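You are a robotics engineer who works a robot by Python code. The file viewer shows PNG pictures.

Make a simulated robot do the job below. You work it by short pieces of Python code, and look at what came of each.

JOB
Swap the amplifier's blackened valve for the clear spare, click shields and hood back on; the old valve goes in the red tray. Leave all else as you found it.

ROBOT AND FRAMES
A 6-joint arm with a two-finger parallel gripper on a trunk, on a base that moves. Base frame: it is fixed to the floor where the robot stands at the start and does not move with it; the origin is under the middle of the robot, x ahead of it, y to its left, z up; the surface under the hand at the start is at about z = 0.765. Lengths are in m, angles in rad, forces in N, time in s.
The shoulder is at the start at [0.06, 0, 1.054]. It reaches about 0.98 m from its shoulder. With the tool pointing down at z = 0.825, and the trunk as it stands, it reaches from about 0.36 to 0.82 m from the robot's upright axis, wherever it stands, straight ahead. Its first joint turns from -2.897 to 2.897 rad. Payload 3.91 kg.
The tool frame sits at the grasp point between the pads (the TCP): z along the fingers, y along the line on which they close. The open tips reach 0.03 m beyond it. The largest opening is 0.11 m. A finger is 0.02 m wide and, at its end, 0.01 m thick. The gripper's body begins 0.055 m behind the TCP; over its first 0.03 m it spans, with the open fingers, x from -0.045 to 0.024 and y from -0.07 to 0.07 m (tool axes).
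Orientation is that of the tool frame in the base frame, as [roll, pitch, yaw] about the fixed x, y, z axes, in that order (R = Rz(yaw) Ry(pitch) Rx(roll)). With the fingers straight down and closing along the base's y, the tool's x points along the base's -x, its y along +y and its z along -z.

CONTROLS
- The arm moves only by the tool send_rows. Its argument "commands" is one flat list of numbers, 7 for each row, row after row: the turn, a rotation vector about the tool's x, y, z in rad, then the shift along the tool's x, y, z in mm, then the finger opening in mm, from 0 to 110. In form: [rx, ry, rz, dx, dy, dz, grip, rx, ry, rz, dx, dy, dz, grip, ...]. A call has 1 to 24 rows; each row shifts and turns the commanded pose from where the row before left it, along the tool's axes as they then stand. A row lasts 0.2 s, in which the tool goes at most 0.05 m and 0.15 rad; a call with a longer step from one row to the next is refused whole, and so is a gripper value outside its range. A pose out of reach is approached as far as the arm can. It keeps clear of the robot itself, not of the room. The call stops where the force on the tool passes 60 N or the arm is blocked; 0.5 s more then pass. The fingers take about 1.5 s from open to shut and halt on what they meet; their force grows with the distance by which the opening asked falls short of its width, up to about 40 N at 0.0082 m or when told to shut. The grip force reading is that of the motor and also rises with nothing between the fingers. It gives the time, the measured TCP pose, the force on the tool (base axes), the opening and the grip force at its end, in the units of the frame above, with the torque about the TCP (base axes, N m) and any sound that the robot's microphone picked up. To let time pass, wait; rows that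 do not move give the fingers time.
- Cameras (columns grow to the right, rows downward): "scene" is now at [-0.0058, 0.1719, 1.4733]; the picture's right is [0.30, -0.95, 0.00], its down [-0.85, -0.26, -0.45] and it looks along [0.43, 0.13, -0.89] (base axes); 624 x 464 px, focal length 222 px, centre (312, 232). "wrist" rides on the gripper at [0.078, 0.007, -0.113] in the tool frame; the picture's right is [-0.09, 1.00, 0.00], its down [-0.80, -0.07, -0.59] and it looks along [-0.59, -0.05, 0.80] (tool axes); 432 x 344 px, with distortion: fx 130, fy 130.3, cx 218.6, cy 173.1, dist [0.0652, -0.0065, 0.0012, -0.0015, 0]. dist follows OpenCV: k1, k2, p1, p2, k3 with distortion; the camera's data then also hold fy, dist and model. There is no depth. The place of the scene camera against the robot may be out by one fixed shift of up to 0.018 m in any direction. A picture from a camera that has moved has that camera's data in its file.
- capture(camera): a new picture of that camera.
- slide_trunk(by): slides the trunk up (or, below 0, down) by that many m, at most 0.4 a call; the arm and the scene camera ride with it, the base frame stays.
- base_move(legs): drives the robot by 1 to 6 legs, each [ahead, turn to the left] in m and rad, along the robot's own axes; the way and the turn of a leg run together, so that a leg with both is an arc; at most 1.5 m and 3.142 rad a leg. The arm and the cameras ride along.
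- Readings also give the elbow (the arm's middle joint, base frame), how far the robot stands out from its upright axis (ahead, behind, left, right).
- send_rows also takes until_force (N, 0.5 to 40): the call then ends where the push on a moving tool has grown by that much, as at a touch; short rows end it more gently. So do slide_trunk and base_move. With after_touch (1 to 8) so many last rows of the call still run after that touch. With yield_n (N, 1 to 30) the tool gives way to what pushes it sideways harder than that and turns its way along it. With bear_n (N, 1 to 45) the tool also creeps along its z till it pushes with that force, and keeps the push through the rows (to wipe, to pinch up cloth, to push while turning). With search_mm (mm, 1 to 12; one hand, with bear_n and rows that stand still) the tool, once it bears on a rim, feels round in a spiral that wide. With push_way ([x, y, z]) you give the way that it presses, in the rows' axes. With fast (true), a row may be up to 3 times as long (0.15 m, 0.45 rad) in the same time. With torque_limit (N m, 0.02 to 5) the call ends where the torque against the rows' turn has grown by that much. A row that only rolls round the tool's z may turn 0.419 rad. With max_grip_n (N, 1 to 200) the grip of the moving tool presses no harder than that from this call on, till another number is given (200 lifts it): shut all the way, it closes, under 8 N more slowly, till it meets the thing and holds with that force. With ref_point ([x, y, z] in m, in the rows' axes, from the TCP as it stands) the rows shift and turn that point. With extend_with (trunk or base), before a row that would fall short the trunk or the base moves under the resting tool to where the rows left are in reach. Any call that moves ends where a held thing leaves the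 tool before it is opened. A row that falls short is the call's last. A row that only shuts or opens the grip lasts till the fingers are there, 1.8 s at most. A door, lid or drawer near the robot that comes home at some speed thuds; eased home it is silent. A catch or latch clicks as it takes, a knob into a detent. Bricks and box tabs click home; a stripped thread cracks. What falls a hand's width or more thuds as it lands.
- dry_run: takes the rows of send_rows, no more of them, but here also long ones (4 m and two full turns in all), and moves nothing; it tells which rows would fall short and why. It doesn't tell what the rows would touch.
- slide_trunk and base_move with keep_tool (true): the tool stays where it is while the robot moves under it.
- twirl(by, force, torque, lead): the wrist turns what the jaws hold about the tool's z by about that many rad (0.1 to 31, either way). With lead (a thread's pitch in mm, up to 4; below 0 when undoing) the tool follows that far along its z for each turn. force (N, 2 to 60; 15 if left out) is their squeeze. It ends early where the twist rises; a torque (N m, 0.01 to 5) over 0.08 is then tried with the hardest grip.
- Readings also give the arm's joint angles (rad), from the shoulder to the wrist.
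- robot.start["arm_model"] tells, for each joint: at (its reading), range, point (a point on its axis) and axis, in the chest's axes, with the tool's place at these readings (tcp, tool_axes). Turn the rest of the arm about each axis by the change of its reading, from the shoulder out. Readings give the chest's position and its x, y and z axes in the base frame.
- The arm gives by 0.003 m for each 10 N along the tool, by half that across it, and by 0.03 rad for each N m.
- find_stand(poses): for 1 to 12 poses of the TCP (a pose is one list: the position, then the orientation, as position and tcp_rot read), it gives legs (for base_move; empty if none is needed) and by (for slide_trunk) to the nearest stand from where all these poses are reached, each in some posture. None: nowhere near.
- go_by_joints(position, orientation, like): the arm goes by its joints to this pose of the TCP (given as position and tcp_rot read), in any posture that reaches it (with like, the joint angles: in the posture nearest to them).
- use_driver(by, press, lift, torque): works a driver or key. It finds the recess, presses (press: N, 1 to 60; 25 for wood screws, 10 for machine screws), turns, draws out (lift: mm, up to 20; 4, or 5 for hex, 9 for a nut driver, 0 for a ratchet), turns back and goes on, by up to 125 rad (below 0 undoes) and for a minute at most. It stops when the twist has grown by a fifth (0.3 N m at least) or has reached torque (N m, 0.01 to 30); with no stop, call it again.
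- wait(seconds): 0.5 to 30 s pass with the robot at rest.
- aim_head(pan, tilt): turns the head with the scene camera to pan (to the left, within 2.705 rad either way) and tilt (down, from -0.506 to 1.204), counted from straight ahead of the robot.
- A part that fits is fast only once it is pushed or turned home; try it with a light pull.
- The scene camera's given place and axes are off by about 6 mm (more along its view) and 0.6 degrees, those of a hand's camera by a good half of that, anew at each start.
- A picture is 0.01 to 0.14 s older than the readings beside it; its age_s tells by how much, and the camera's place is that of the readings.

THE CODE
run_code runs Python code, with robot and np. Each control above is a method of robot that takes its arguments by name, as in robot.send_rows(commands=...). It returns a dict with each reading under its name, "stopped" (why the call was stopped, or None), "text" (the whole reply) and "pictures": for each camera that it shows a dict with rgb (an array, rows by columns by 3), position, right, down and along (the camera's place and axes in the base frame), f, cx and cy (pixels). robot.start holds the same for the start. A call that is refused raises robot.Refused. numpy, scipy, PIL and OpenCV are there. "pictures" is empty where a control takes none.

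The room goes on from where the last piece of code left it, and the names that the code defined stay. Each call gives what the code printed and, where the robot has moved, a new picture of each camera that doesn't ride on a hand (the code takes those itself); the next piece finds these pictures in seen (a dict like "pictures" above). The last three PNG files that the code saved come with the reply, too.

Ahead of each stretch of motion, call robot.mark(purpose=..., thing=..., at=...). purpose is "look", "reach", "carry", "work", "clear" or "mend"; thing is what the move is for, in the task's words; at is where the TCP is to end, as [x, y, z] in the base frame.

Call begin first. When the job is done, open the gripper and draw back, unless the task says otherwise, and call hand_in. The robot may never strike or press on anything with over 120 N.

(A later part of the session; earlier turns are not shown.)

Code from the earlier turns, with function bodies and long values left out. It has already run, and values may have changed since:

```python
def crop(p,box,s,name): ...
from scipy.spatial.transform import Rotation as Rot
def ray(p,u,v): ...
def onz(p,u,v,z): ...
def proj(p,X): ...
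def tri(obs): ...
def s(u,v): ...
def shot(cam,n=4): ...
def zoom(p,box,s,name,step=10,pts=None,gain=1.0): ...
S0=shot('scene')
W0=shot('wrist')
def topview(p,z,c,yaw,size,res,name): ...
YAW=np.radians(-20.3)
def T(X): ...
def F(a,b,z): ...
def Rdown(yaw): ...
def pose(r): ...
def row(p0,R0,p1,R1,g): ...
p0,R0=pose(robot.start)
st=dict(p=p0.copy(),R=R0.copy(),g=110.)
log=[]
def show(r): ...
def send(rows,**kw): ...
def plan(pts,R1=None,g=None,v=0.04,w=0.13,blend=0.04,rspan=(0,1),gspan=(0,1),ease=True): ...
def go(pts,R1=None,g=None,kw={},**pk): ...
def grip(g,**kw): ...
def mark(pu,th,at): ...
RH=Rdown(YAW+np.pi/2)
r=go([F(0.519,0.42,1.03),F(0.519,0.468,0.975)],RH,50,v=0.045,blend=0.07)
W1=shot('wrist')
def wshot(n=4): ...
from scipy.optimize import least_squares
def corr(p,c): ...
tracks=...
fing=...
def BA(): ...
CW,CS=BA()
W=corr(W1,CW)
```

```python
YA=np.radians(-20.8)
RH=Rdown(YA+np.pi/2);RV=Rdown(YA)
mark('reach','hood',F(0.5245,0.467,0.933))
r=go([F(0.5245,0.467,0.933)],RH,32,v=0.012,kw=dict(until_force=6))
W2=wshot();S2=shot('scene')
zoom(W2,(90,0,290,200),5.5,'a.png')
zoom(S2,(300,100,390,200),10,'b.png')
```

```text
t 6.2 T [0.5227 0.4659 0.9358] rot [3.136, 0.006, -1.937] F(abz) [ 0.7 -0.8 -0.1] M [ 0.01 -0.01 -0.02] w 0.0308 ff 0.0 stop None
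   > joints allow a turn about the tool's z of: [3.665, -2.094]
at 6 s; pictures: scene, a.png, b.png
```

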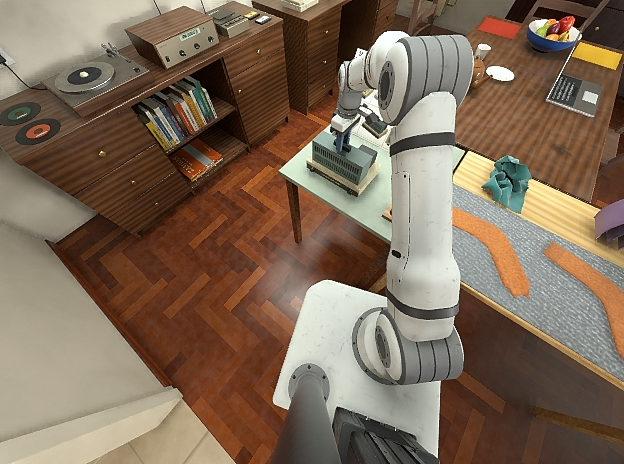

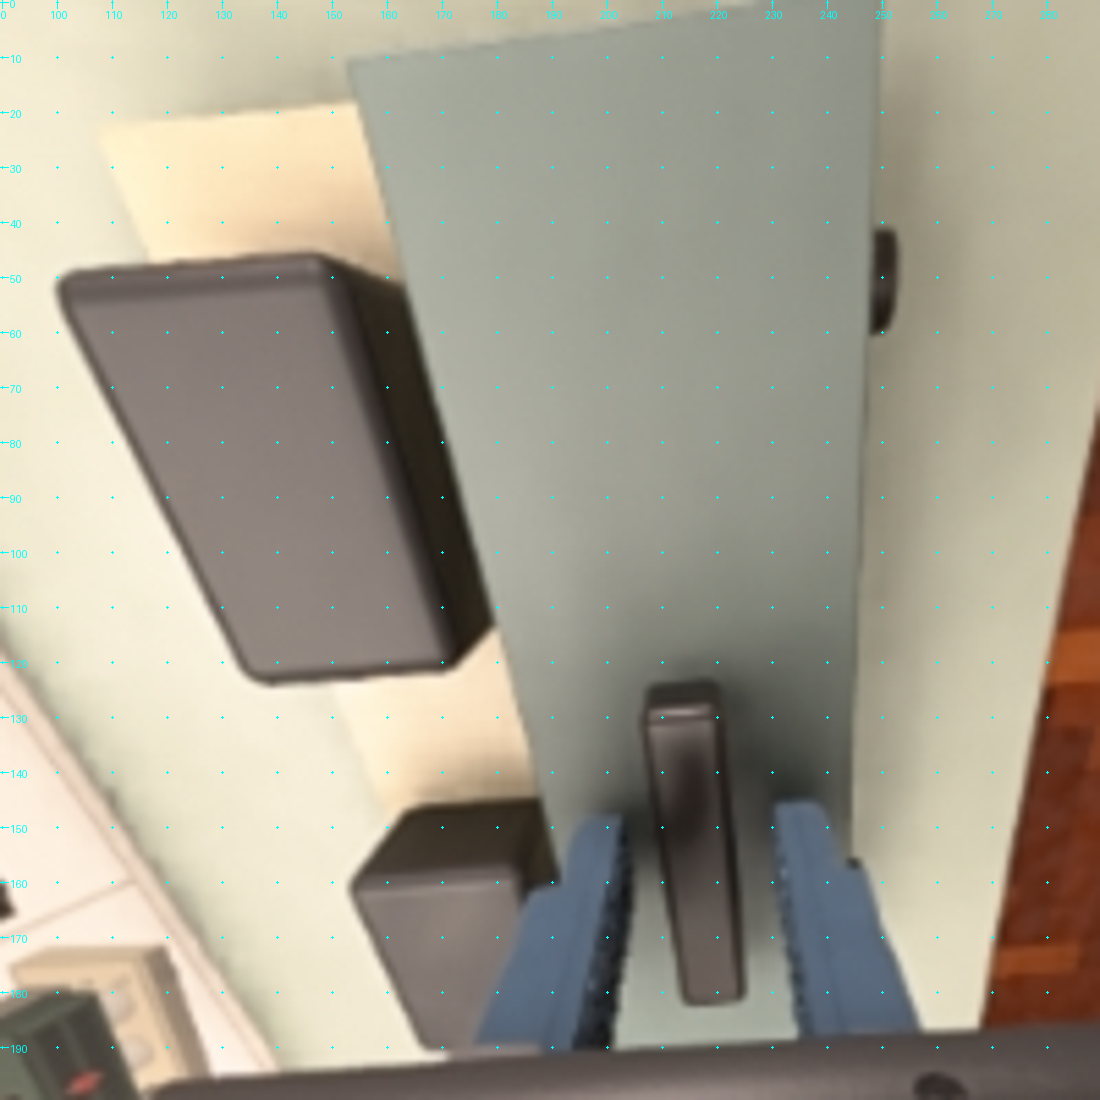

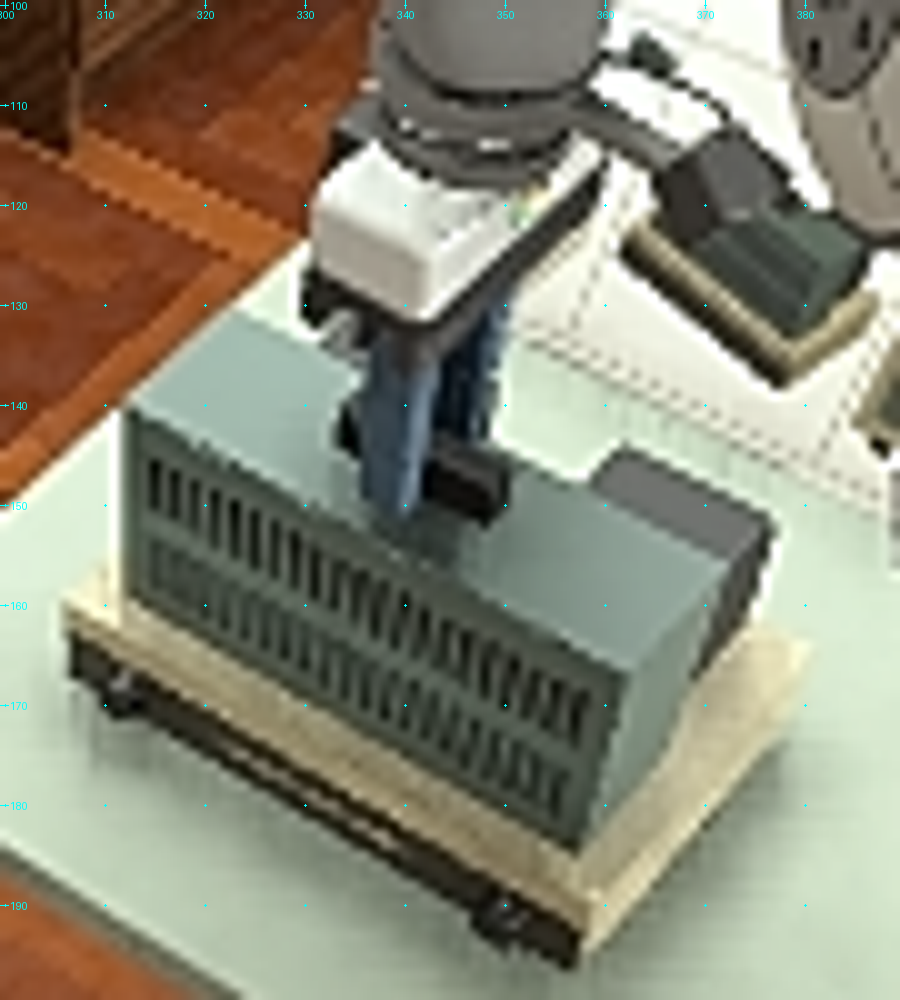

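```python
am=robot.start['arm_model']
def fk(r):
    q=np.array(r['joint angles'])-am['at'];R=np.eye(3);t=np.zeros(3)
    for a,pt,d in zip(am['axis'],am['point'],q):
        a=np.array(a);pt=np.array(pt)
        if np.linalg.norm(a)<.5: continue
        Q=Rot.from_rotvec(a/np.linalg.norm(a)*d).as_matrix();t=t+R@(pt-Q@pt);R=R@Q
    C=np.array(r['chest axes']).T
    return np.array(r['chest position'])+C@(R@am['tcp']+t),C@R@np.array(am['tool_axes']).T
for W,rr in ((W0,robot.start),(W1,log[0]),(W2,log[1])):
    p,R=pose(rr);pf,Rf=fk(rr)
    print('read',T(p),rr['tcp_rot'],'fk',T(pf),Rot.from_matrix(Rf).as_euler('xyz'),rr['chest position'],rr['robot x, y, heading'])
    print('  cam in read',R.T@(W['position']-p),R.T@W['right'],R.T@W['along'])
    print('  cam in fk  ',Rf.T@(W['position']-pf),Rf.T@W['right'],Rf.T@W['along'])
tracks['TBR'].append((W2,152.7,10.5));tracks['handleR'].append((W2,213.7,129.5));tracks['chBR'].append((W2,106.5,22.7))
tracks['handleL']=[(W1,216,165),(W2,219.5,182),(S0,335.5,139.3)]
tracks['handleRb']=[(W0,402,187),(W1,212,114),(W2,213.7,123.6)]
tracks['tr2']=[(W1,158.7,148.7),(W2,153.3,160.7),(W0,362.3,205.7)]
fing.append((W2,.0308,[(202.5,147.7),(230.5,145.5),(204.8,161.7),(231,160)]))
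CW,CS=BA()
```

```text
read [ 0.4899 -0.0465  1.0492] [3.141, -0.001, 3.141] fk [ 0.4902 -0.0476  1.0512] [-3.1412  0.0006 -3.1416] [0.0001, -0.0003, 1.0544] [-0.0007, 0.0009, -0.004]
  cam in read [ 0.079   0.0072 -0.1141] [-0.0882  0.9961 -0.0001] [-0.5926 -0.0524  0.8038]
  cam in fk   [ 0.0788  0.0083 -0.1123] [-0.0888  0.996  -0.0009] [-0.5913 -0.052   0.8048]
read [0.5201 0.4682 0.974 ] [-3.141, -0.005, -1.92] fk [0.5198 0.4674 0.9751] [-3.1408 -0.0027 -1.9212] [0.0002, -0.0004, 1.0543] [-0.0007, 0.0009, -0.004]
  cam in read [ 0.0779  0.0072 -0.1128] [-0.0898  0.9959 -0.0004] [-0.5936 -0.0532  0.803 ]
  cam in fk   [ 0.0769  0.0068 -0.1119] [-0.0886  0.996  -0.0004] [-0.5918 -0.0524  0.8043]
read [0.5227 0.4659 0.9358] [3.136, 0.006, -1.937] fk [0.5238 0.4659 0.9352] [ 3.138   0.0047 -1.9393] [0.0002, -0.0002, 1.0544] [-0.0007, 0.0009, -0.004]
  cam in read [ 0.077   0.0067 -0.112 ] [-0.0914  0.9958  0.0019] [-0.5914 -0.0558  0.8044]
  cam in fk   [ 0.0771  0.0074 -0.1125] [-0.0891  0.996  -0.0002] [-0.5926 -0.0528  0.8037]
cw [ 0.0012  0.001   0.0029  0.0013  0.0032 -0.0017] cs [ 0.0023 -0.0035 -0.0129  0.0046  0.0035 -0.0003] [0.0013 0.0001] rms 0.6374377626292768
TFR [0.49   0.3554 0.8987]
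TBR [0.5562 0.3547 0.8992]
handleR [0.5236 0.4331 0.9175]
BFR [0.4893 0.3543 0.8021]
tab [0.3866 0.0861 0.7468]
blockFR [0.4564 0.1588 0.7647]
blockFL [0.4564 0.217  0.7622]
chFR [0.4732 0.3363 0.7936]
chBR [0.643  0.3351 0.7998]
handleL [0.5241 0.4989 0.9193]
handleRb [0.5231 0.431  0.9052]
tr2 [0.6352 0.4958 0.8537]
at 6 s; pictures: none, as the robot has not moved
```

```python
def show(r):
    p,R=fk(r)
    f=np.array(r['wrist_force']);t=np.array(r['wrist_torque'])
    z=T(R[:,2]);yaw=np.degrees(np.arctan2(-R[1,0],-R[0,0]))
    print('t',r['clock'],'FK',T(p),'cmd',T(st['p']),'lean',z[:2].round(3),'yaw %.2f'%yaw,'F',T(f).round(1),'M',T(t).round(2),'w',r['gripper_width'],'ff',r['finger_force'],'stop',r['stopped'])
    known=('clock','position','tcp_rot','wrist_force:','wrist_torque:','gripper_width','finger_force','joint angles','elbow','trunk travel','robot x','stands out','chest','head pan','joints allow')
    for l in r['text'].split('\n'):
        if not l.startswith(known): print('   >',l)
def send(rows,**kw):
    r=robot.send_rows(commands=[float(x) for q in rows for x in q],**kw)
    for q in rows:
        st['p']=st['p']+st['R']@np.array(q[3:6])/1000;st['R']=st['R']@Rot.from_rotvec(q[:3]).as_matrix()
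    if r['stopped'] or any(k in kw for k in('yield_n','bear_n')): st['p'],st['R']=fk(r)
    st['g']=rows[-1][6];st['r']=r;log.append(r);show(r);return r
def wshot(n=4):
    p=shot('wrist',n);p['tcp']=fk(st['r']);p['w']=st['r']['gripper_width'];return p
for W,rr in ((W0,robot.start),(W1,log[0]),(W2,log[1])): W['tcp']=fk(rr)
st['p'],st['R']=fk(log[-1])
r=go([F(0.5238,0.466,0.9325)],RH,24)
r=grip(0)
W3=wshot()
HOOD=fk(r)
zoom(W3,(90,0,290,200),5,'a.png')
```

```text
t 6.9 FK [0.5241 0.4663 0.9326] cmd [0.5238 0.466  0.9325] lean [ 0.001 -0.002] yaw 69.36 F [-0.7  0.7  0.3] M [-0.02  0.   -0.03] w 0.024 ff 0.1 stop None
t 7.4 FK [0.5236 0.4659 0.9321] cmd [0.5238 0.466  0.9325] lean [ 0.002 -0.001] yaw 69.36 F [ 0.5 -0.  -0.1] M [ 0.08 -0.02  0.02] w 0.0156 ff 40.0 stop None
   > mean force: [0.54, -0.14, 0.16]
   > heard: pop
at 7 s; pictures: scene, a.png
```

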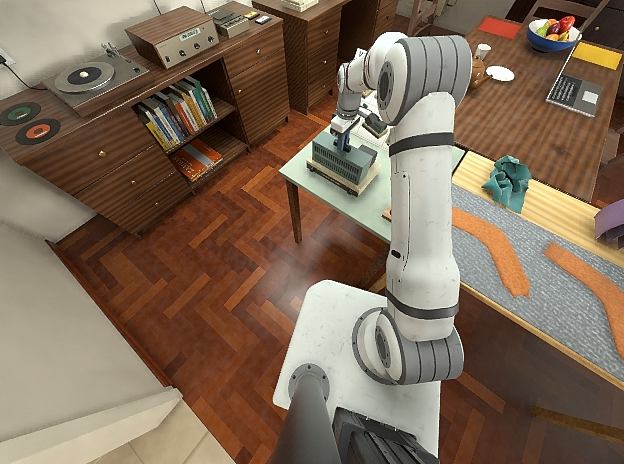

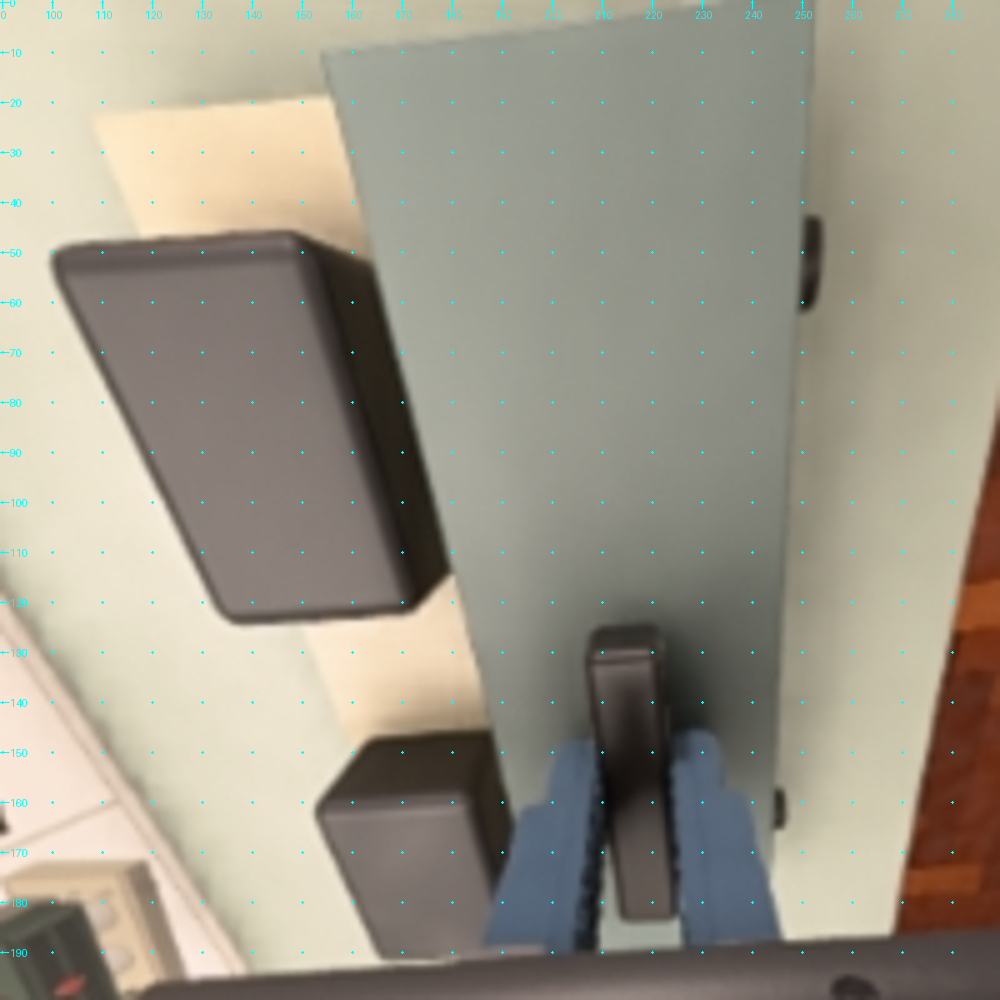

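```python
mark('work','hood',F(0.5238,0.466,0.95))
r=go([F(0.5238,0.466,0.95)],v=0.005,kw=dict(until_force=25),ease=False)
if not r['stopped']:
    mark('carry','hood',F(0.5238,0.466,1.055))
    r=go([F(0.5238,0.466,1.055)],v=0.018)
W4=wshot();S4=shot('scene')
zoom(W4,(90,0,290,200),5,'a.png')
zoom(S4,(290,90,400,210),9,'b.png')
```

```text
t 8.8 FK [0.5239 0.4662 0.9507] cmd [0.5238 0.466  0.95  ] lean [ 0.003 -0.   ] yaw 69.36 F [ 0.1 -0.2 -2.5] M [0.01 0.   0.02] w 0.0155 ff 39.8 stop None
t 10.8 FK [0.5242 0.4663 1.0547] cmd [0.5238 0.466  1.055 ] lean [ 0.002 -0.002] yaw 69.44 F [ 0.  -0.1 -2.9] M [0.02 0.02 0.  ] w 0.0155 ff 40.1 stop None
at 11 s; pictures: scene, a.png, b.png
```

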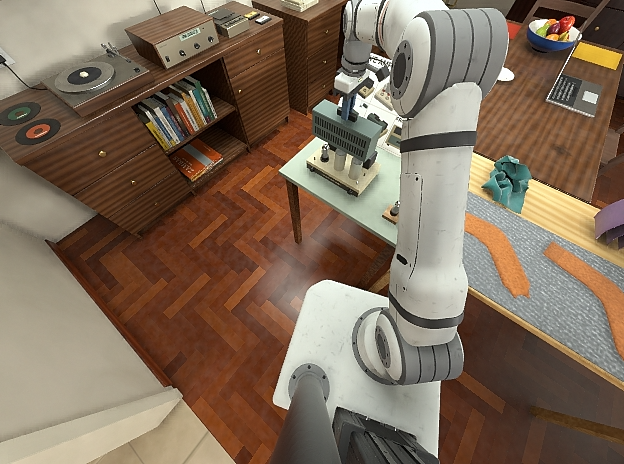

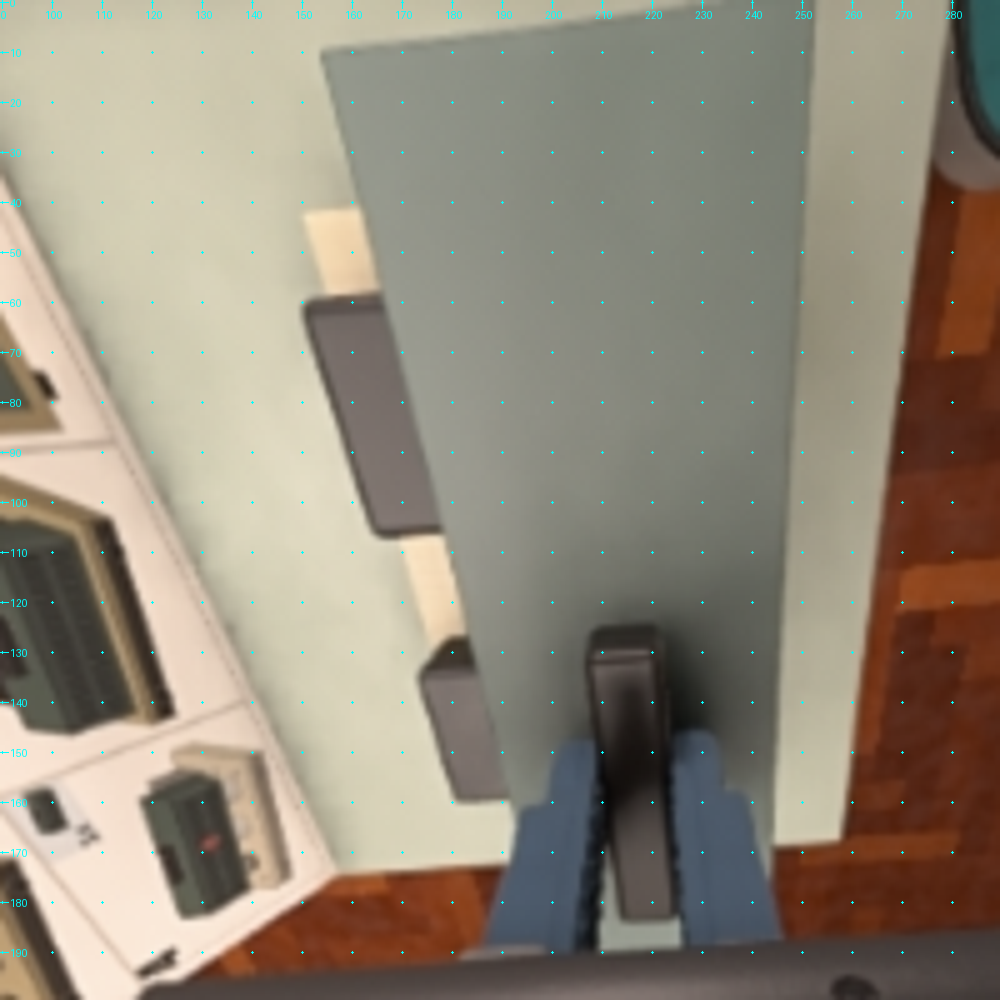

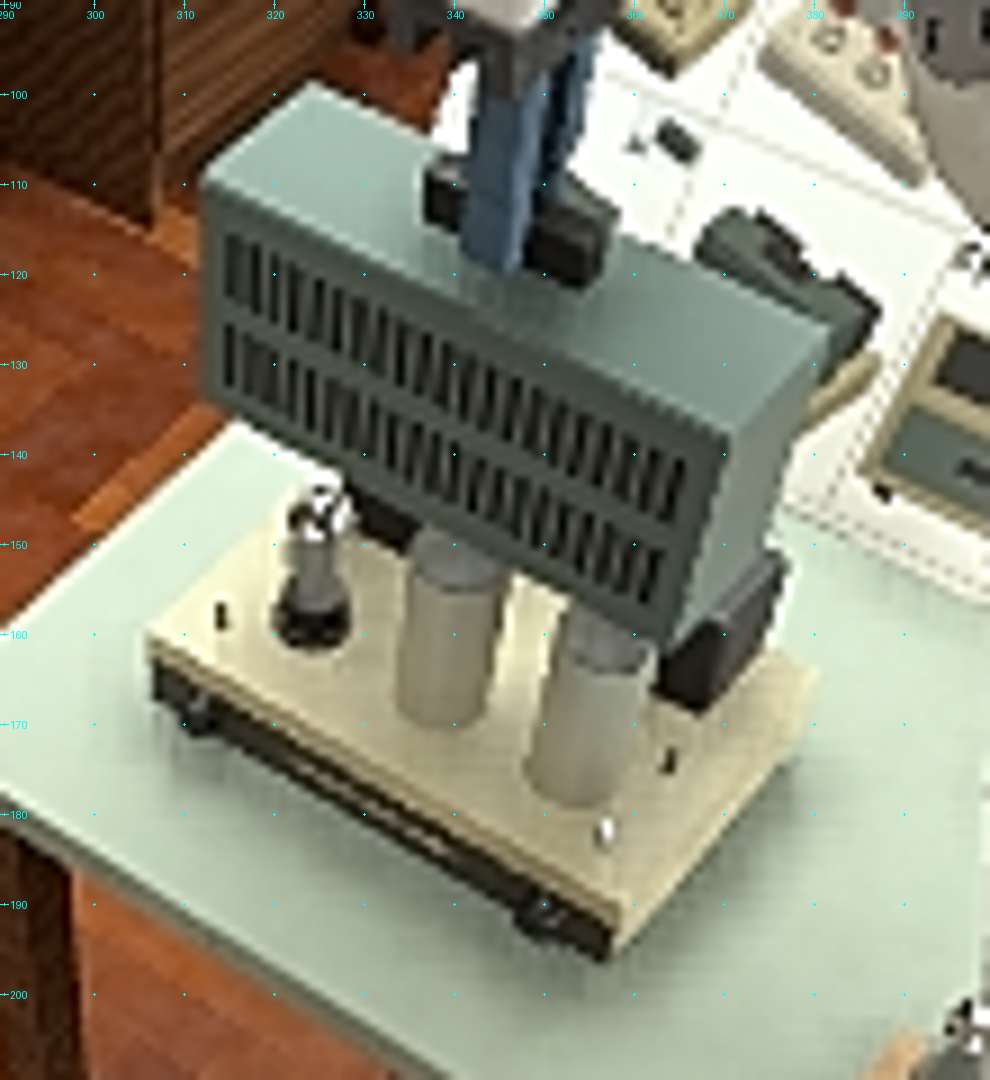

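```python
PK=(0.52,0.279)
mark('carry','hood',F(*PK,0.879))
r=go([F(*PK,1.06),F(*PK,0.897)],RV,v=0.032,w=0.145,blend=0.05,rspan=(0,0.62))
W5=wshot();S5=shot('scene')
zoom(W5,(0,0,432,200),2.8,'a.png',step=20)
zoom(S5,(290,110,420,240),8,'b.png')
```

```text
t 15.2 FK [0.5201 0.2797 0.8958] cmd [0.52  0.279 0.897] lean [ 0.003 -0.004] yaw -20.61 F [ 0.2 -0.7 -2.9] M [0.02 0.02 0.01] w 0.0155 ff 39.6 stop None
at 15 s; pictures: scene, a.png, b.png
```

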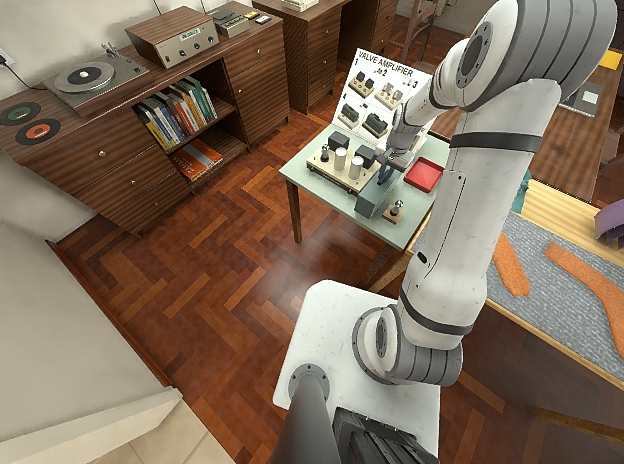

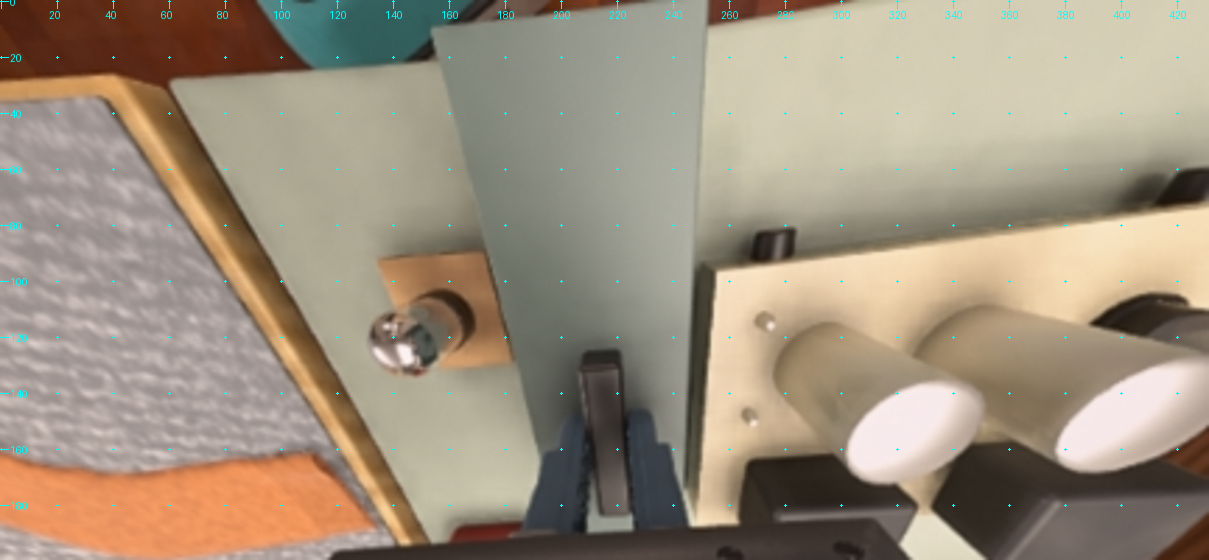

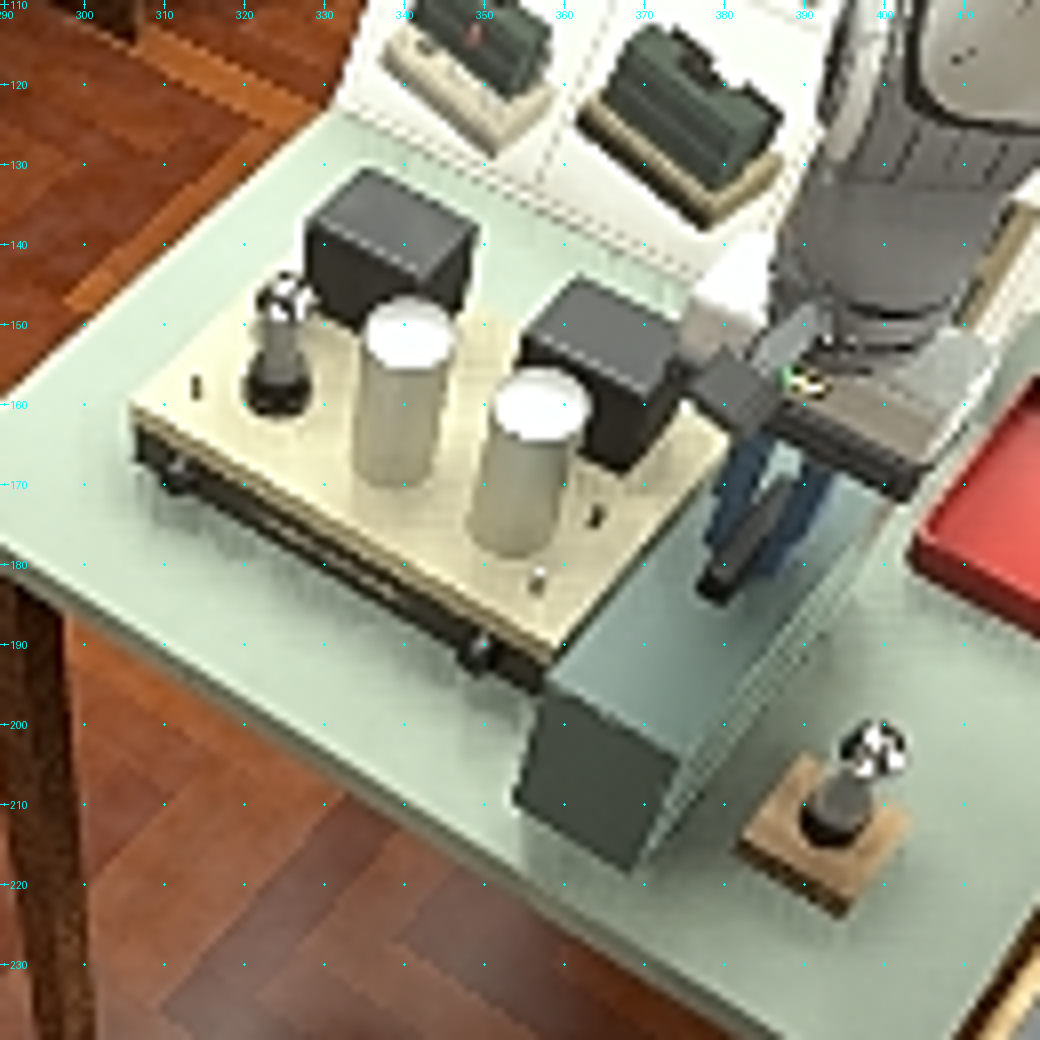

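```python
r=go([F(*PK,0.862)],v=0.003,ease=False,kw=dict(until_force=2.5))
W6=wshot()
zoom(W6,(240,60,432,200),6,'a.png')
zoom(W6,(115,75,195,155),12,'b.png')
```

```text
t 17.1 FK [0.5213 0.2793 0.8831] cmd [0.5213 0.2793 0.8831] lean [ 0.002 -0.002] yaw -20.69 F [-0.3 -1.1 -1.1] M [0.04 0.2  0.02] w 0.0155 ff 40.3 stop stopped in row 7: the force on the tool changed by as much as was asked; the commanded pose now lies on the row's line, as far along as the tool got
   > stopped in row 7: the force on the tool changed by as much as was asked; the commanded pose now lies on the row's line, as far along as the tool got
at 17 s; pictures: scene, a.png, b.png
```

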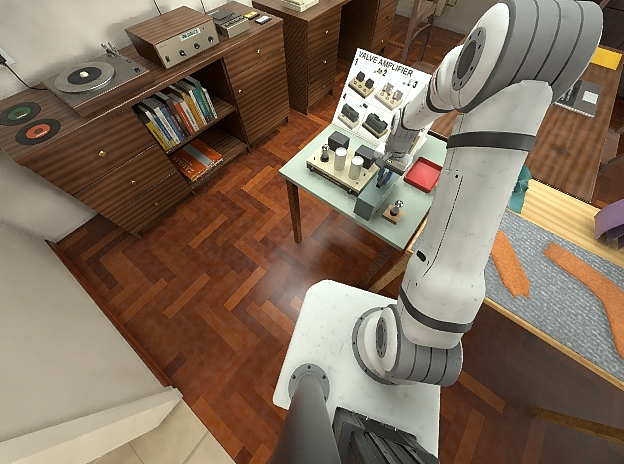

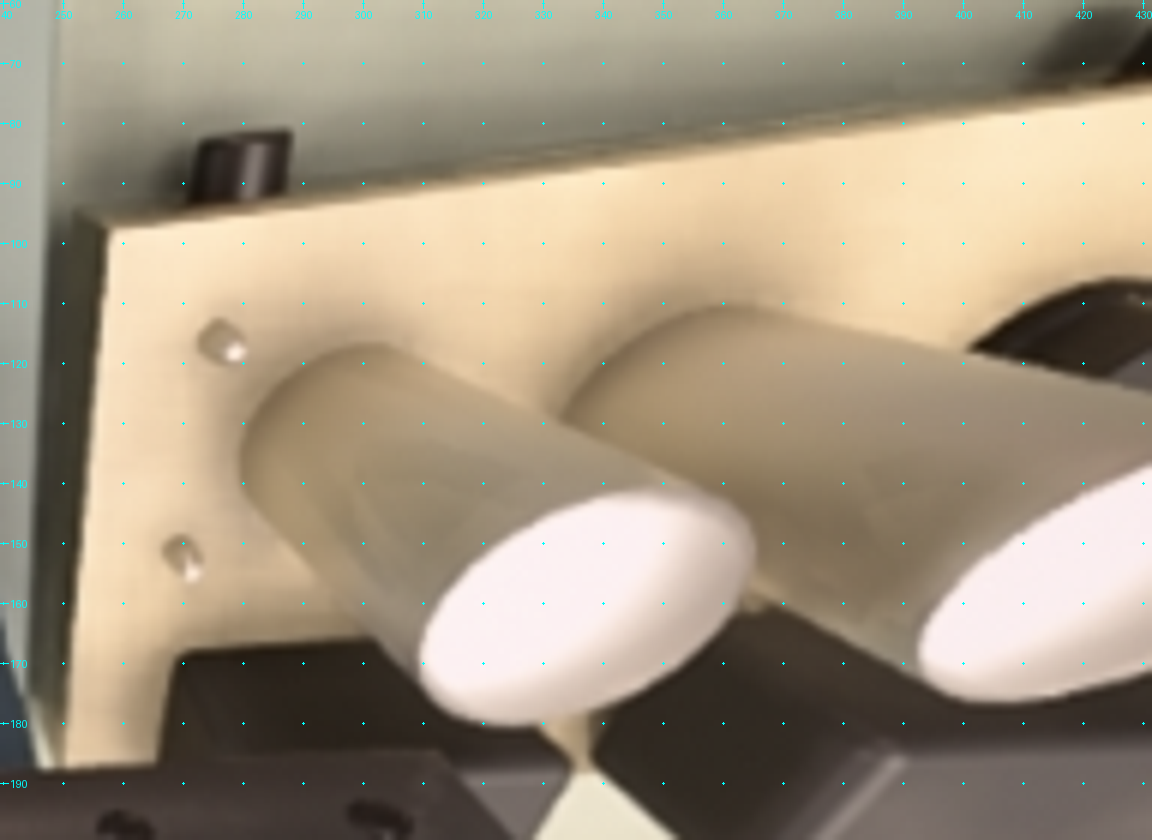

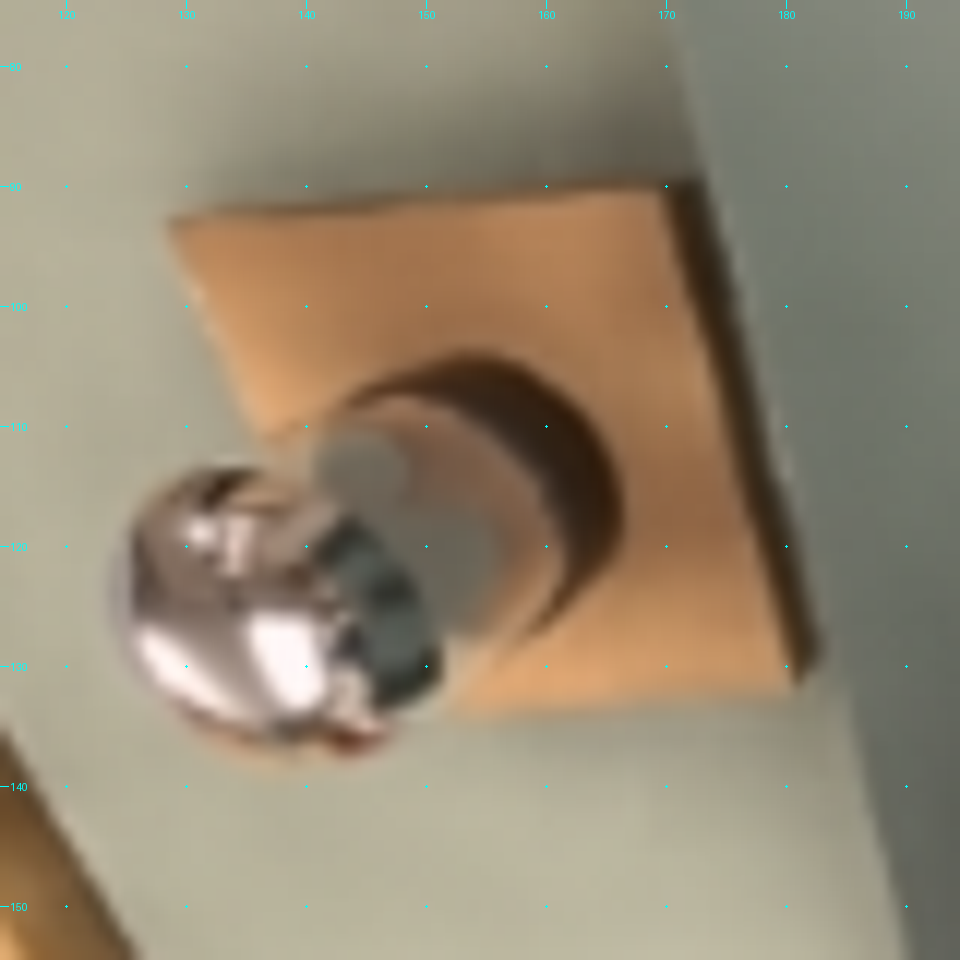

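```python
st['p']=F(*PK,0.8835);st['R']=RV.copy()
tracks['chFR']=[(S0,359,190.2),(W6,257.7,97.5),(W5,255.5,95.5)]
tracks['blockFR']+= [(W6,128.5,93.3),(W5,134.5,91.7)]
tracks['blockFL']+= [(W6,169.5,90.3),(W5,172.3,89.7)]
tracks['tab']+= [(W5,60,28)]
tracks['chBR']+= [(W4,150,42)]
tracks['tr2']+= [(W4,173.2,134.7)]
tracks['pinFR']=[(W6,277.8,117.2),(S5,356.8,181.2),(W5,273.7,114.8)]
tracks['pinBR']=[(W6,270.8,153.5),(S5,364.2,173.2),(W5,267.7,148.8)]
CW,CS=BA()
def circ(p,uv,z):
    P=np.array([T(onz(p,u,v,z))[:2] for u,v in uv])
    s=least_squares(lambda x:np.linalg.norm(P-x[:2],axis=1)-x[2],[*P.mean(0),.02])
    return s.x,s.fun.std()
W=corr(W6,CW)
top=[(309.3,168),(313,158.5),(325,147.5),(348,141.3),(361,144.5),(365.2,152),(360,164),(345,174.5),(325,180),(313,176.5)]
bot=[(279.3,137),(281,129),(288,121),(300,116.5),(306,117.5),(281,143)]
bot2=[(333.5,129),(340,120),(350,113),(360,110.4),(367,110.7)]
for z in (.875,.88,.885,.89): print(z,circ(W,top,z),T(onz(corr(S5,CS),357,160,z)),T(onz(corr(S5,CS),340.5,150.8,z)))
for z in (.797,.8,.803): print(z,circ(W,bot,z),circ(W,bot2,z))
for z in (.762,.765): print(z,circ(W,[(153,104),(160,106.5),(164.5,111.5),(166.4,117),(165,121.5),(148,105.2)],z),T(onz(W,128.5,93.3,z)),T(onz(W,180.5,132.3,z)))
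print(T(tri([(W,137,125.7),(corr(S5,CS),398.7,203),(corr(W0,CW),304,138.8)])[0]))
```

```text
cw [ 0.0006  0.001   0.0028  0.0006  0.0036 -0.0013] cs [ 0.0016 -0.0035 -0.0139  0.0052  0.004   0.0019] [0.001  0.0001] rms 0.7907179971012445
TFR [0.4905 0.3555 0.8988]
TBR [0.5567 0.3547 0.8994]
handleR [0.5241 0.433  0.9179]
BFR [0.4896 0.3542 0.8024]
tab [0.3858 0.087  0.7439]
blockFR [0.4556 0.1578 0.7661]
blockFL [0.4563 0.2159 0.7635]
chFR [0.4708 0.3365 0.8007]
chBR [0.6436 0.3349 0.7991]
handleL [0.5246 0.4986 0.9198]
handleRb [0.5235 0.4309 0.9057]
tr2 [0.635  0.495  0.8547]
pinFR [0.4949 0.3622 0.8102]
pinBR [0.5461 0.3605 0.8122]
0.875 (array([0.5273, 0.402 , 0.0236]), np.float64(0.0006294315550833027)) [0.5279 0.3966 0.875 ] [0.5299 0.4722 0.875 ]
0.88 (array([0.5238, 0.3972, 0.0226]), np.float64(0.000602874709664227)) [0.5231 0.3947 0.88  ] [0.5251 0.4696 0.88  ]
0.885 (array([0.5202, 0.3925, 0.0216]), np.float64(0.0005763178642451582)) [0.5182 0.3927 0.885 ] [0.5202 0.4671 0.885 ]
0.89 (array([0.5167, 0.3877, 0.0206]), np.float64(0.0005497610188261113)) [0.5134 0.3908 0.89  ] [0.5153 0.4645 0.89  ]
0.797 (array([0.5224, 0.3965, 0.022 ]), np.float64(0.000256931124785747)) (array([0.523 , 0.4709, 0.0216]), np.float64(0.00025331329468526097))
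0.8 (array([0.5212, 0.3949, 0.0217]), np.float64(0.0002530086411735661)) (array([0.5218, 0.4682, 0.0213]), np.float64(0.00024944604330426817))
0.803 (array([0.52  , 0.3932, 0.0214]), np.float64(0.0002490861575614074)) (array([0.5206, 0.4654, 0.021 ]), np.float64(0.0002455787919232591))
0.762 (array([0.4865, 0.1831, 0.0156]), np.float64(0.00022481703916338725)) [0.4557 0.1549 0.762 ] [0.5173 0.2145 0.762 ]
0.765 (array([0.4859, 0.1845, 0.0154]), np.float64(0.00022190372472049634)) [0.4555 0.1566 0.765 ] [0.5164 0.2155 0.765 ]
[0.4856 0.1855 0.8288]
at 17 s; pictures: none, as the robot has not moved
```

```python
mark('clear','hood',F(*PK,0.8835))
r=grip(30)
W7=wshot()
mark('reach','right shield',F(0.5225,0.3945,0.922))
r=go([F(*PK,0.945),F(0.5225,0.3945,0.945),F(0.5225,0.3945,0.922)],RV,54,v=0.03,blend=0.03)
W8=wshot()
zoom(W7,(90,0,290,200),4,'a.png')
zoom(W8,(0,0,432,200),2.8,'b.png',step=20)
zoom(W8,(165,90,325,190),7,'c.png')
```

```text
t 17.9 FK [0.5205 0.2789 0.8832] cmd [0.52   0.279  0.8835] lean [ 0.001 -0.003] yaw -20.58 F [-0.5 -0.1 -0.2] M [-0.01 -0.   -0.05] w 0.0304 ff 0.1 stop None
   > mean force: [0.12, -0.05, -0.8]
t 20.0 FK [0.5229 0.3955 0.9206] cmd [0.5225 0.3945 0.922 ] lean [ 0.008 -0.002] yaw -20.52 F [-0.4 -0.4  0.1] M [ 0.04 -0.01  0.02] w 0.053 ff 0.0 stop None
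at 20 s; pictures: scene, a.png, b.png, c.png
```

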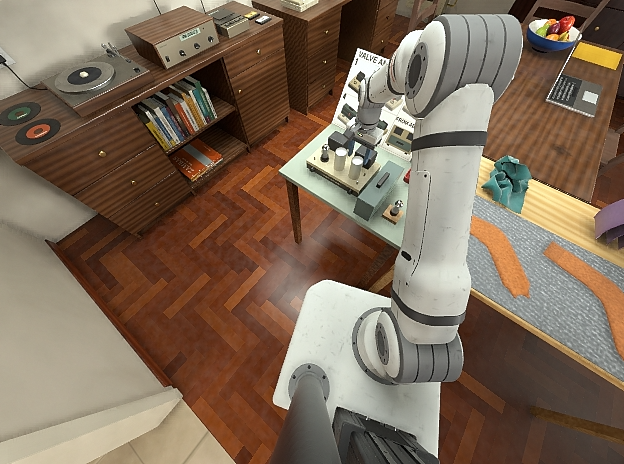

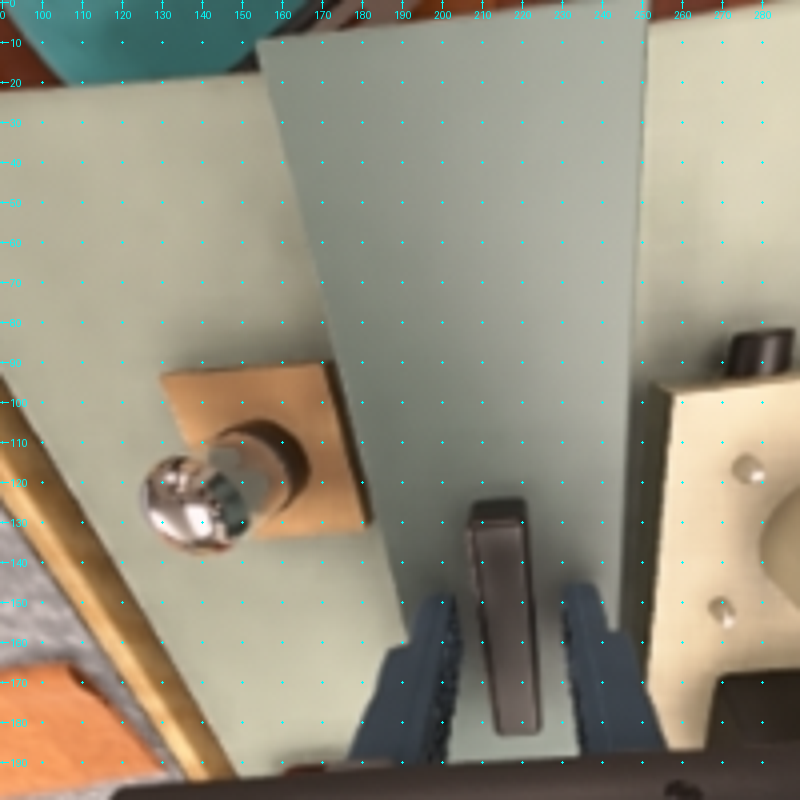

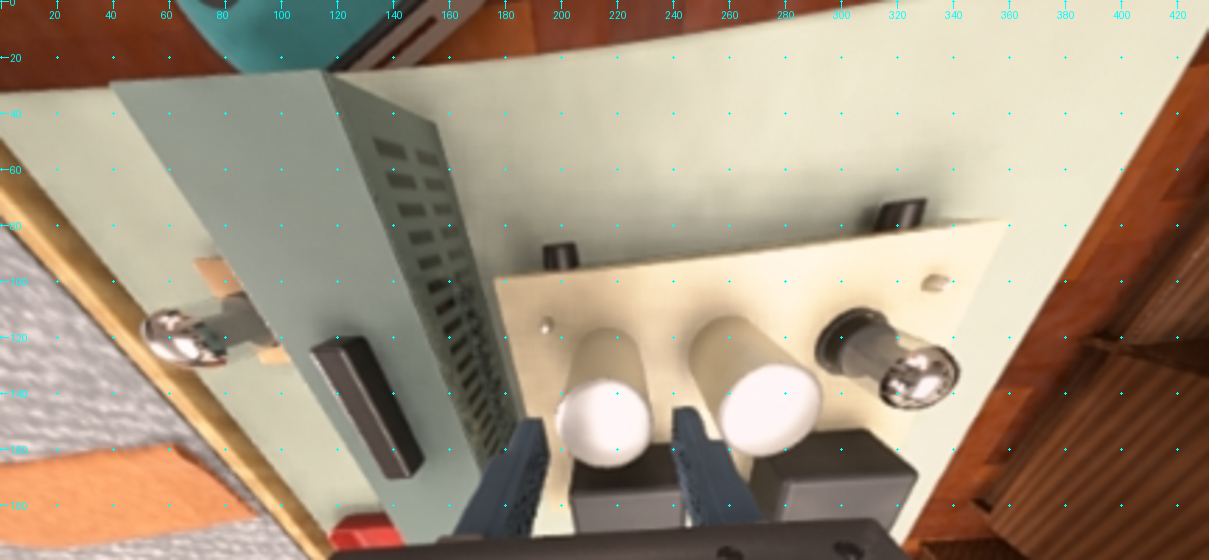

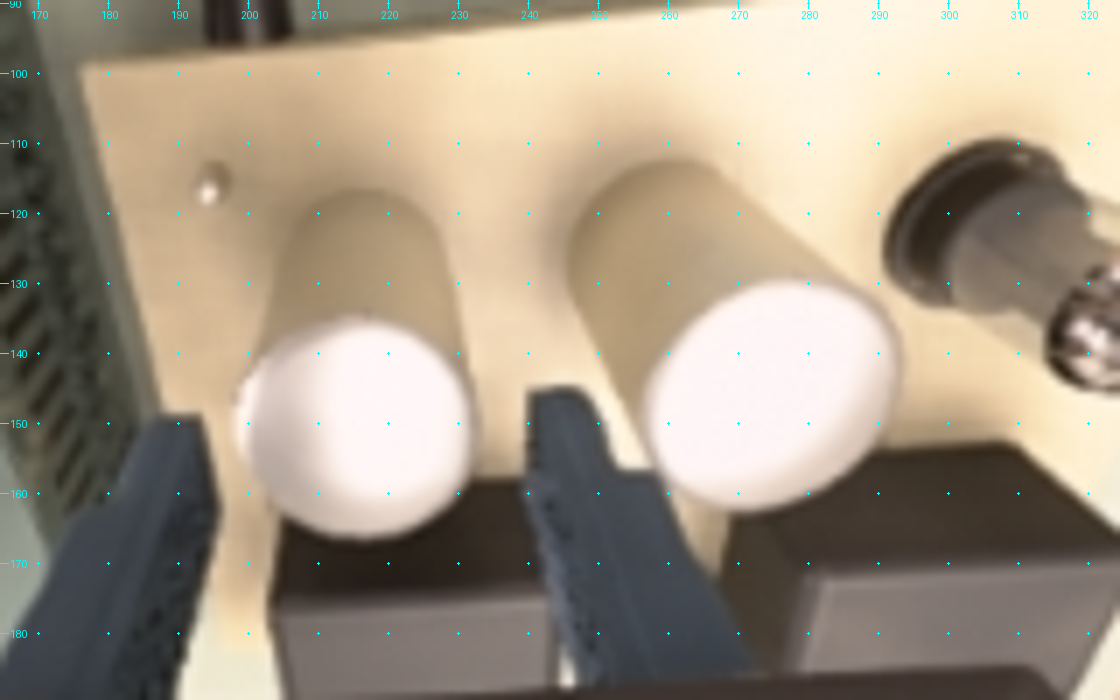

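```python
tracks['chFR'].append((W8,176,98.7));tracks['pinFR'].append((W8,194.3,116.3));tracks['blockFR'].append((W8,68,92))
tracks['chFL']=[(W8,359.7,78),(S5,306,159.8)]
tracks['tr2'].append((W8,0,0));tracks['tr2'].pop()
CW,CS=BA()
Wa=corr(W6,CW);W=corr(W8,CW)
t1=[(198,151),(202,140.5),(215,134.8),(227,139),(232.3,150),(228,161.5),(216,166.6),(203,162)]
t2=[(256.2,149),(261,137.5),(277,129.3),(289,132.5),(293.4,141),(287,155),(271,162.6),(260,158.5)]
b1=[(205.5,124),(210,118.7),(217,116.3),(223,117.7),(227.3,123)]
b2=[(245.5,126.5),(248,119),(254,114),(261,112.2),(266,113.5)]
for z in (.879,.882,.885): print(z,circ(W,t1,z)[0],circ(Wa,top,z)[0],circ(W,t2,z)[0])
for z in (.797,.8,.803): print(z,circ(W,b1,z)[0],circ(Wa,bot,z)[0],circ(W,b2,z)[0],circ(Wa,bot2,z)[0])
```

```text
cw [ 0.0002  0.0007  0.0035 -0.001   0.0059 -0.0015] cs [ 0.0016 -0.0049 -0.0114  0.0044  0.005   0.0007] [0.0009 0.0001] rms 0.8180139711269646
TFR [0.4907 0.3561 0.899 ]
TBR [0.5566 0.3554 0.8996]
handleR [0.524  0.4329 0.9186]
BFR [0.4895 0.3541 0.8032]
tab [0.3868 0.0877 0.7437]
blockFR [0.4558 0.1587 0.7679]
blockFL [0.4568 0.2163 0.7639]
chFR [0.4708 0.3362 0.8014]
chBR [0.6431 0.3359 0.7993]
handleL [0.5246 0.4986 0.9197]
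handleRb [0.5235 0.4309 0.9066]
tr2 [0.6341 0.495  0.8554]
pinFR [0.494  0.3608 0.8129]
pinBR [0.546  0.3603 0.8125]
chFL [0.4734 0.5966 0.797 ]
0.879 [0.5233 0.3915 0.0224] [0.5244 0.3978 0.0227] [0.5236 0.4656 0.0222]
0.882 [0.5217 0.3917 0.022 ] [0.5222 0.3949 0.0221] [0.522  0.4643 0.0217]
0.885 [0.5201 0.3919 0.0215] [0.5201 0.392  0.0215] [0.5204 0.4631 0.0213]
0.797 [0.5215 0.3932 0.0212] [0.5225 0.3963 0.022 ] [0.5224 0.4649 0.0214] [0.5231 0.4707 0.0216]
0.8 [0.5205 0.3933 0.0209] [0.5213 0.3947 0.0216] [0.5214 0.4641 0.0211] [0.5218 0.4679 0.0213]
0.803 [0.5195 0.3934 0.0207] [0.5201 0.393  0.0213] [0.5204 0.4633 0.0208] [0.5206 0.4651 0.0209]
at 20 s; pictures: none, as the robot has not moved
```

```python
Ws=[W0,W1,W2,W3,W4,W5,W6,W7,W8]
cp=[];cr=[]
for W in Ws:
    p,R=W['tcp'];M=np.stack([W['right'],W['down'],W['along']],1)
    cp.append(R.T@(W['position']-p));cr.append(Rot.from_matrix(R.T@M))
    print(cp[-1],cr[-1].as_rotvec())
for rr in log:
    print(T(pose(rr)[0]-fk(rr)[0])*1000,rr['chest position'])
print(log[-1]['joint angles'])
```

```text
[ 0.0788  0.0083 -0.1123] [-0.4815 -0.5249  1.5982]
[ 0.0769  0.0068 -0.1119] [-0.4816 -0.5258  1.5978]
[ 0.0771  0.0074 -0.1125] [-0.4823 -0.5269  1.5979]
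[ 0.0782  0.0072 -0.113 ] [-0.4807 -0.5256  1.5966]
[ 0.0786  0.0085 -0.1123] [-0.4812 -0.526   1.598 ]
[ 0.079   0.0082 -0.1136] [-0.4822 -0.5267  1.5981]
[ 0.0805  0.0089 -0.1123] [-0.48   -0.5237  1.596 ]
[ 0.0799  0.0083 -0.1124] [-0.4806 -0.5266  1.5977]
[ 0.08    0.0065 -0.1121] [-0.4808 -0.5252  1.6001]
[ 0.2538  0.8041 -1.1444] [0.0002, -0.0004, 1.0543]
[-1.0776  0.0382  0.5963] [0.0002, -0.0002, 1.0544]
[ 0.6681  0.7693 -0.3974] [0.0002, -0.0003, 1.0544]
[ 0.3273 -0.5119 -0.4298] [0.0003, -0.0002, 1.0543]
[-0.5439  0.6935 -1.1316] [0.0005, -0.0001, 1.0543]
[ 0.0694 -0.4328 -1.1034] [0.0003, -0.0002, 1.0543]
[ 0.628  -0.0252 -0.5675] [0.0004, -0.0002, 1.0543]
[-0.3255  0.5874 -1.4828] [0.0003, -0.0003, 1.0543]
[-0.2628 -0.3293 -1.2492] [0.0002, -0.0003, 1.0544]
[-0.7605  0.0337 -1.3227] [0.0001, -0.0002, 1.0544]
[-0.325, 0.709, 0.0, 1.557, -0.009, 0.871, 0.689]
at 20 s; pictures: none, as the robot has not moved
```

```python
CP=np.array([0.078,0.007,-0.113]);CR=Rot.concatenate(cr).mean().as_matrix()
def fix(W):
    p,R=W['tcp'];W['position0']=W.get('position0',W['position']);W['position']=p+R@CP;W['right'],W['down'],W['along']=(R@CR).T;return W
for W in Ws: fix(W)
def wshot(n=4):
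    p=shot('wrist',n);p['tcp']=fk(st['r']);p['w']=st['r']['gripper_width'];return fix(p)
fing.append((W8,.053,[(193,148.7),(240.3,144.8),(196,162),(239.3,159)]))
CW,CS=BA()
Wa=corr(W6,CW);W=corr(W8,CW)
for z in (.879,.882,.885): print(z,circ(W,t1,z)[0],circ(Wa,top,z)[0],circ(W,t2,z)[0])
for z in (.797,.8,.803): print(z,circ(W,b1,z)[0],circ(Wa,bot,z)[0],circ(W,b2,z)[0],circ(Wa,bot2,z)[0])
```

```text
cw [ 0.0009  0.0012  0.0016 -0.0007  0.0049 -0.0028] cs [ 0.0027 -0.0036 -0.0136  0.0062  0.0048  0.0009] [0.0014 0.0002] rms 0.6195291245340537
TFR [0.4901 0.354  0.9013]
TBR [0.5564 0.3535 0.9019]
handleR [0.5237 0.4313 0.9204]
BFR [0.4898 0.3529 0.8049]
tab [0.3869 0.0865 0.7451]
blockFR [0.4569 0.1572 0.7689]
blockFL [0.4578 0.2151 0.7657]
chFR [0.4723 0.3359 0.8002]
chBR [0.6432 0.3341 0.802 ]
handleL [0.5242 0.497  0.9219]
handleRb [0.5232 0.4293 0.9082]
tr2 [0.6348 0.4943 0.8566]
pinFR [0.4962 0.3609 0.8117]
pinBR [0.5474 0.3594 0.8138]
chFL [0.4742 0.5968 0.7997]
0.879 [0.5261 0.3924 0.0228] [0.5284 0.3988 0.0232] [0.5261 0.4678 0.0225]
0.882 [0.5246 0.3927 0.0224] [0.5262 0.3959 0.0226] [0.5246 0.4666 0.0221]
0.885 [0.523  0.3929 0.0219] [0.5241 0.393  0.022 ] [0.523  0.4653 0.0217]
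0.797 [0.5238 0.394  0.0215] [0.5258 0.3962 0.0223] [0.5245 0.4665 0.0216] [0.5264 0.4714 0.0218]
0.8 [0.5228 0.3941 0.0212] [0.5246 0.3946 0.0219] [0.5235 0.4657 0.0214] [0.5252 0.4686 0.0215]
0.803 [0.5218 0.3943 0.0209] [0.5234 0.3929 0.0216] [0.5225 0.4649 0.0211] [0.524  0.4659 0.0212]
at 20 s; pictures: none, as the robot has not moved
```

```python
SR=(0.5228,0.3932)
mark('reach','right shield',F(*SR,0.888))
r=go([F(*SR,0.888)],RV,52,v=0.012)
r=grip(0,max_grip_n=25)
W9=wshot()
zoom(W9,(165,90,325,190),7,'a.png')
mark('work','right shield',F(*SR,0.905))
r=go([F(*SR,0.905)],v=0.004,ease=False,kw=dict(until_force=25))
W10=wshot()
zoom(W10,(165,90,325,190),7,'b.png')
```

```text
t 21.3 FK [0.5224 0.3935 0.8869] cmd [0.5228 0.3932 0.888 ] lean [ 0.008 -0.002] yaw -20.56 F [-0.2 -0.2  0.4] M [ 0.02 -0.02  0.  ] w 0.053 ff 0.1 stop None
t 22.5 FK [0.523  0.3941 0.8867] cmd [0.5228 0.3932 0.888 ] lean [ 0.008 -0.002] yaw -20.56 F [-0.5 -0.1 -0.6] M [ 0.03  0.03 -0.01] w 0.0434 ff 21.7 stop None
   > mean force: [-0.17, -0.07, -0.11]
   > heard: pop
t 23.9 FK [0.5227 0.3942 0.9038] cmd [0.5228 0.3932 0.905 ] lean [ 0.008 -0.   ] yaw -20.65 F [-0.4 -0.6  0. ] M [-0.04 -0.04  0.01] w 0.0434 ff 21.5 stop None
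at 24 s; pictures: scene, a.png, b.png
```

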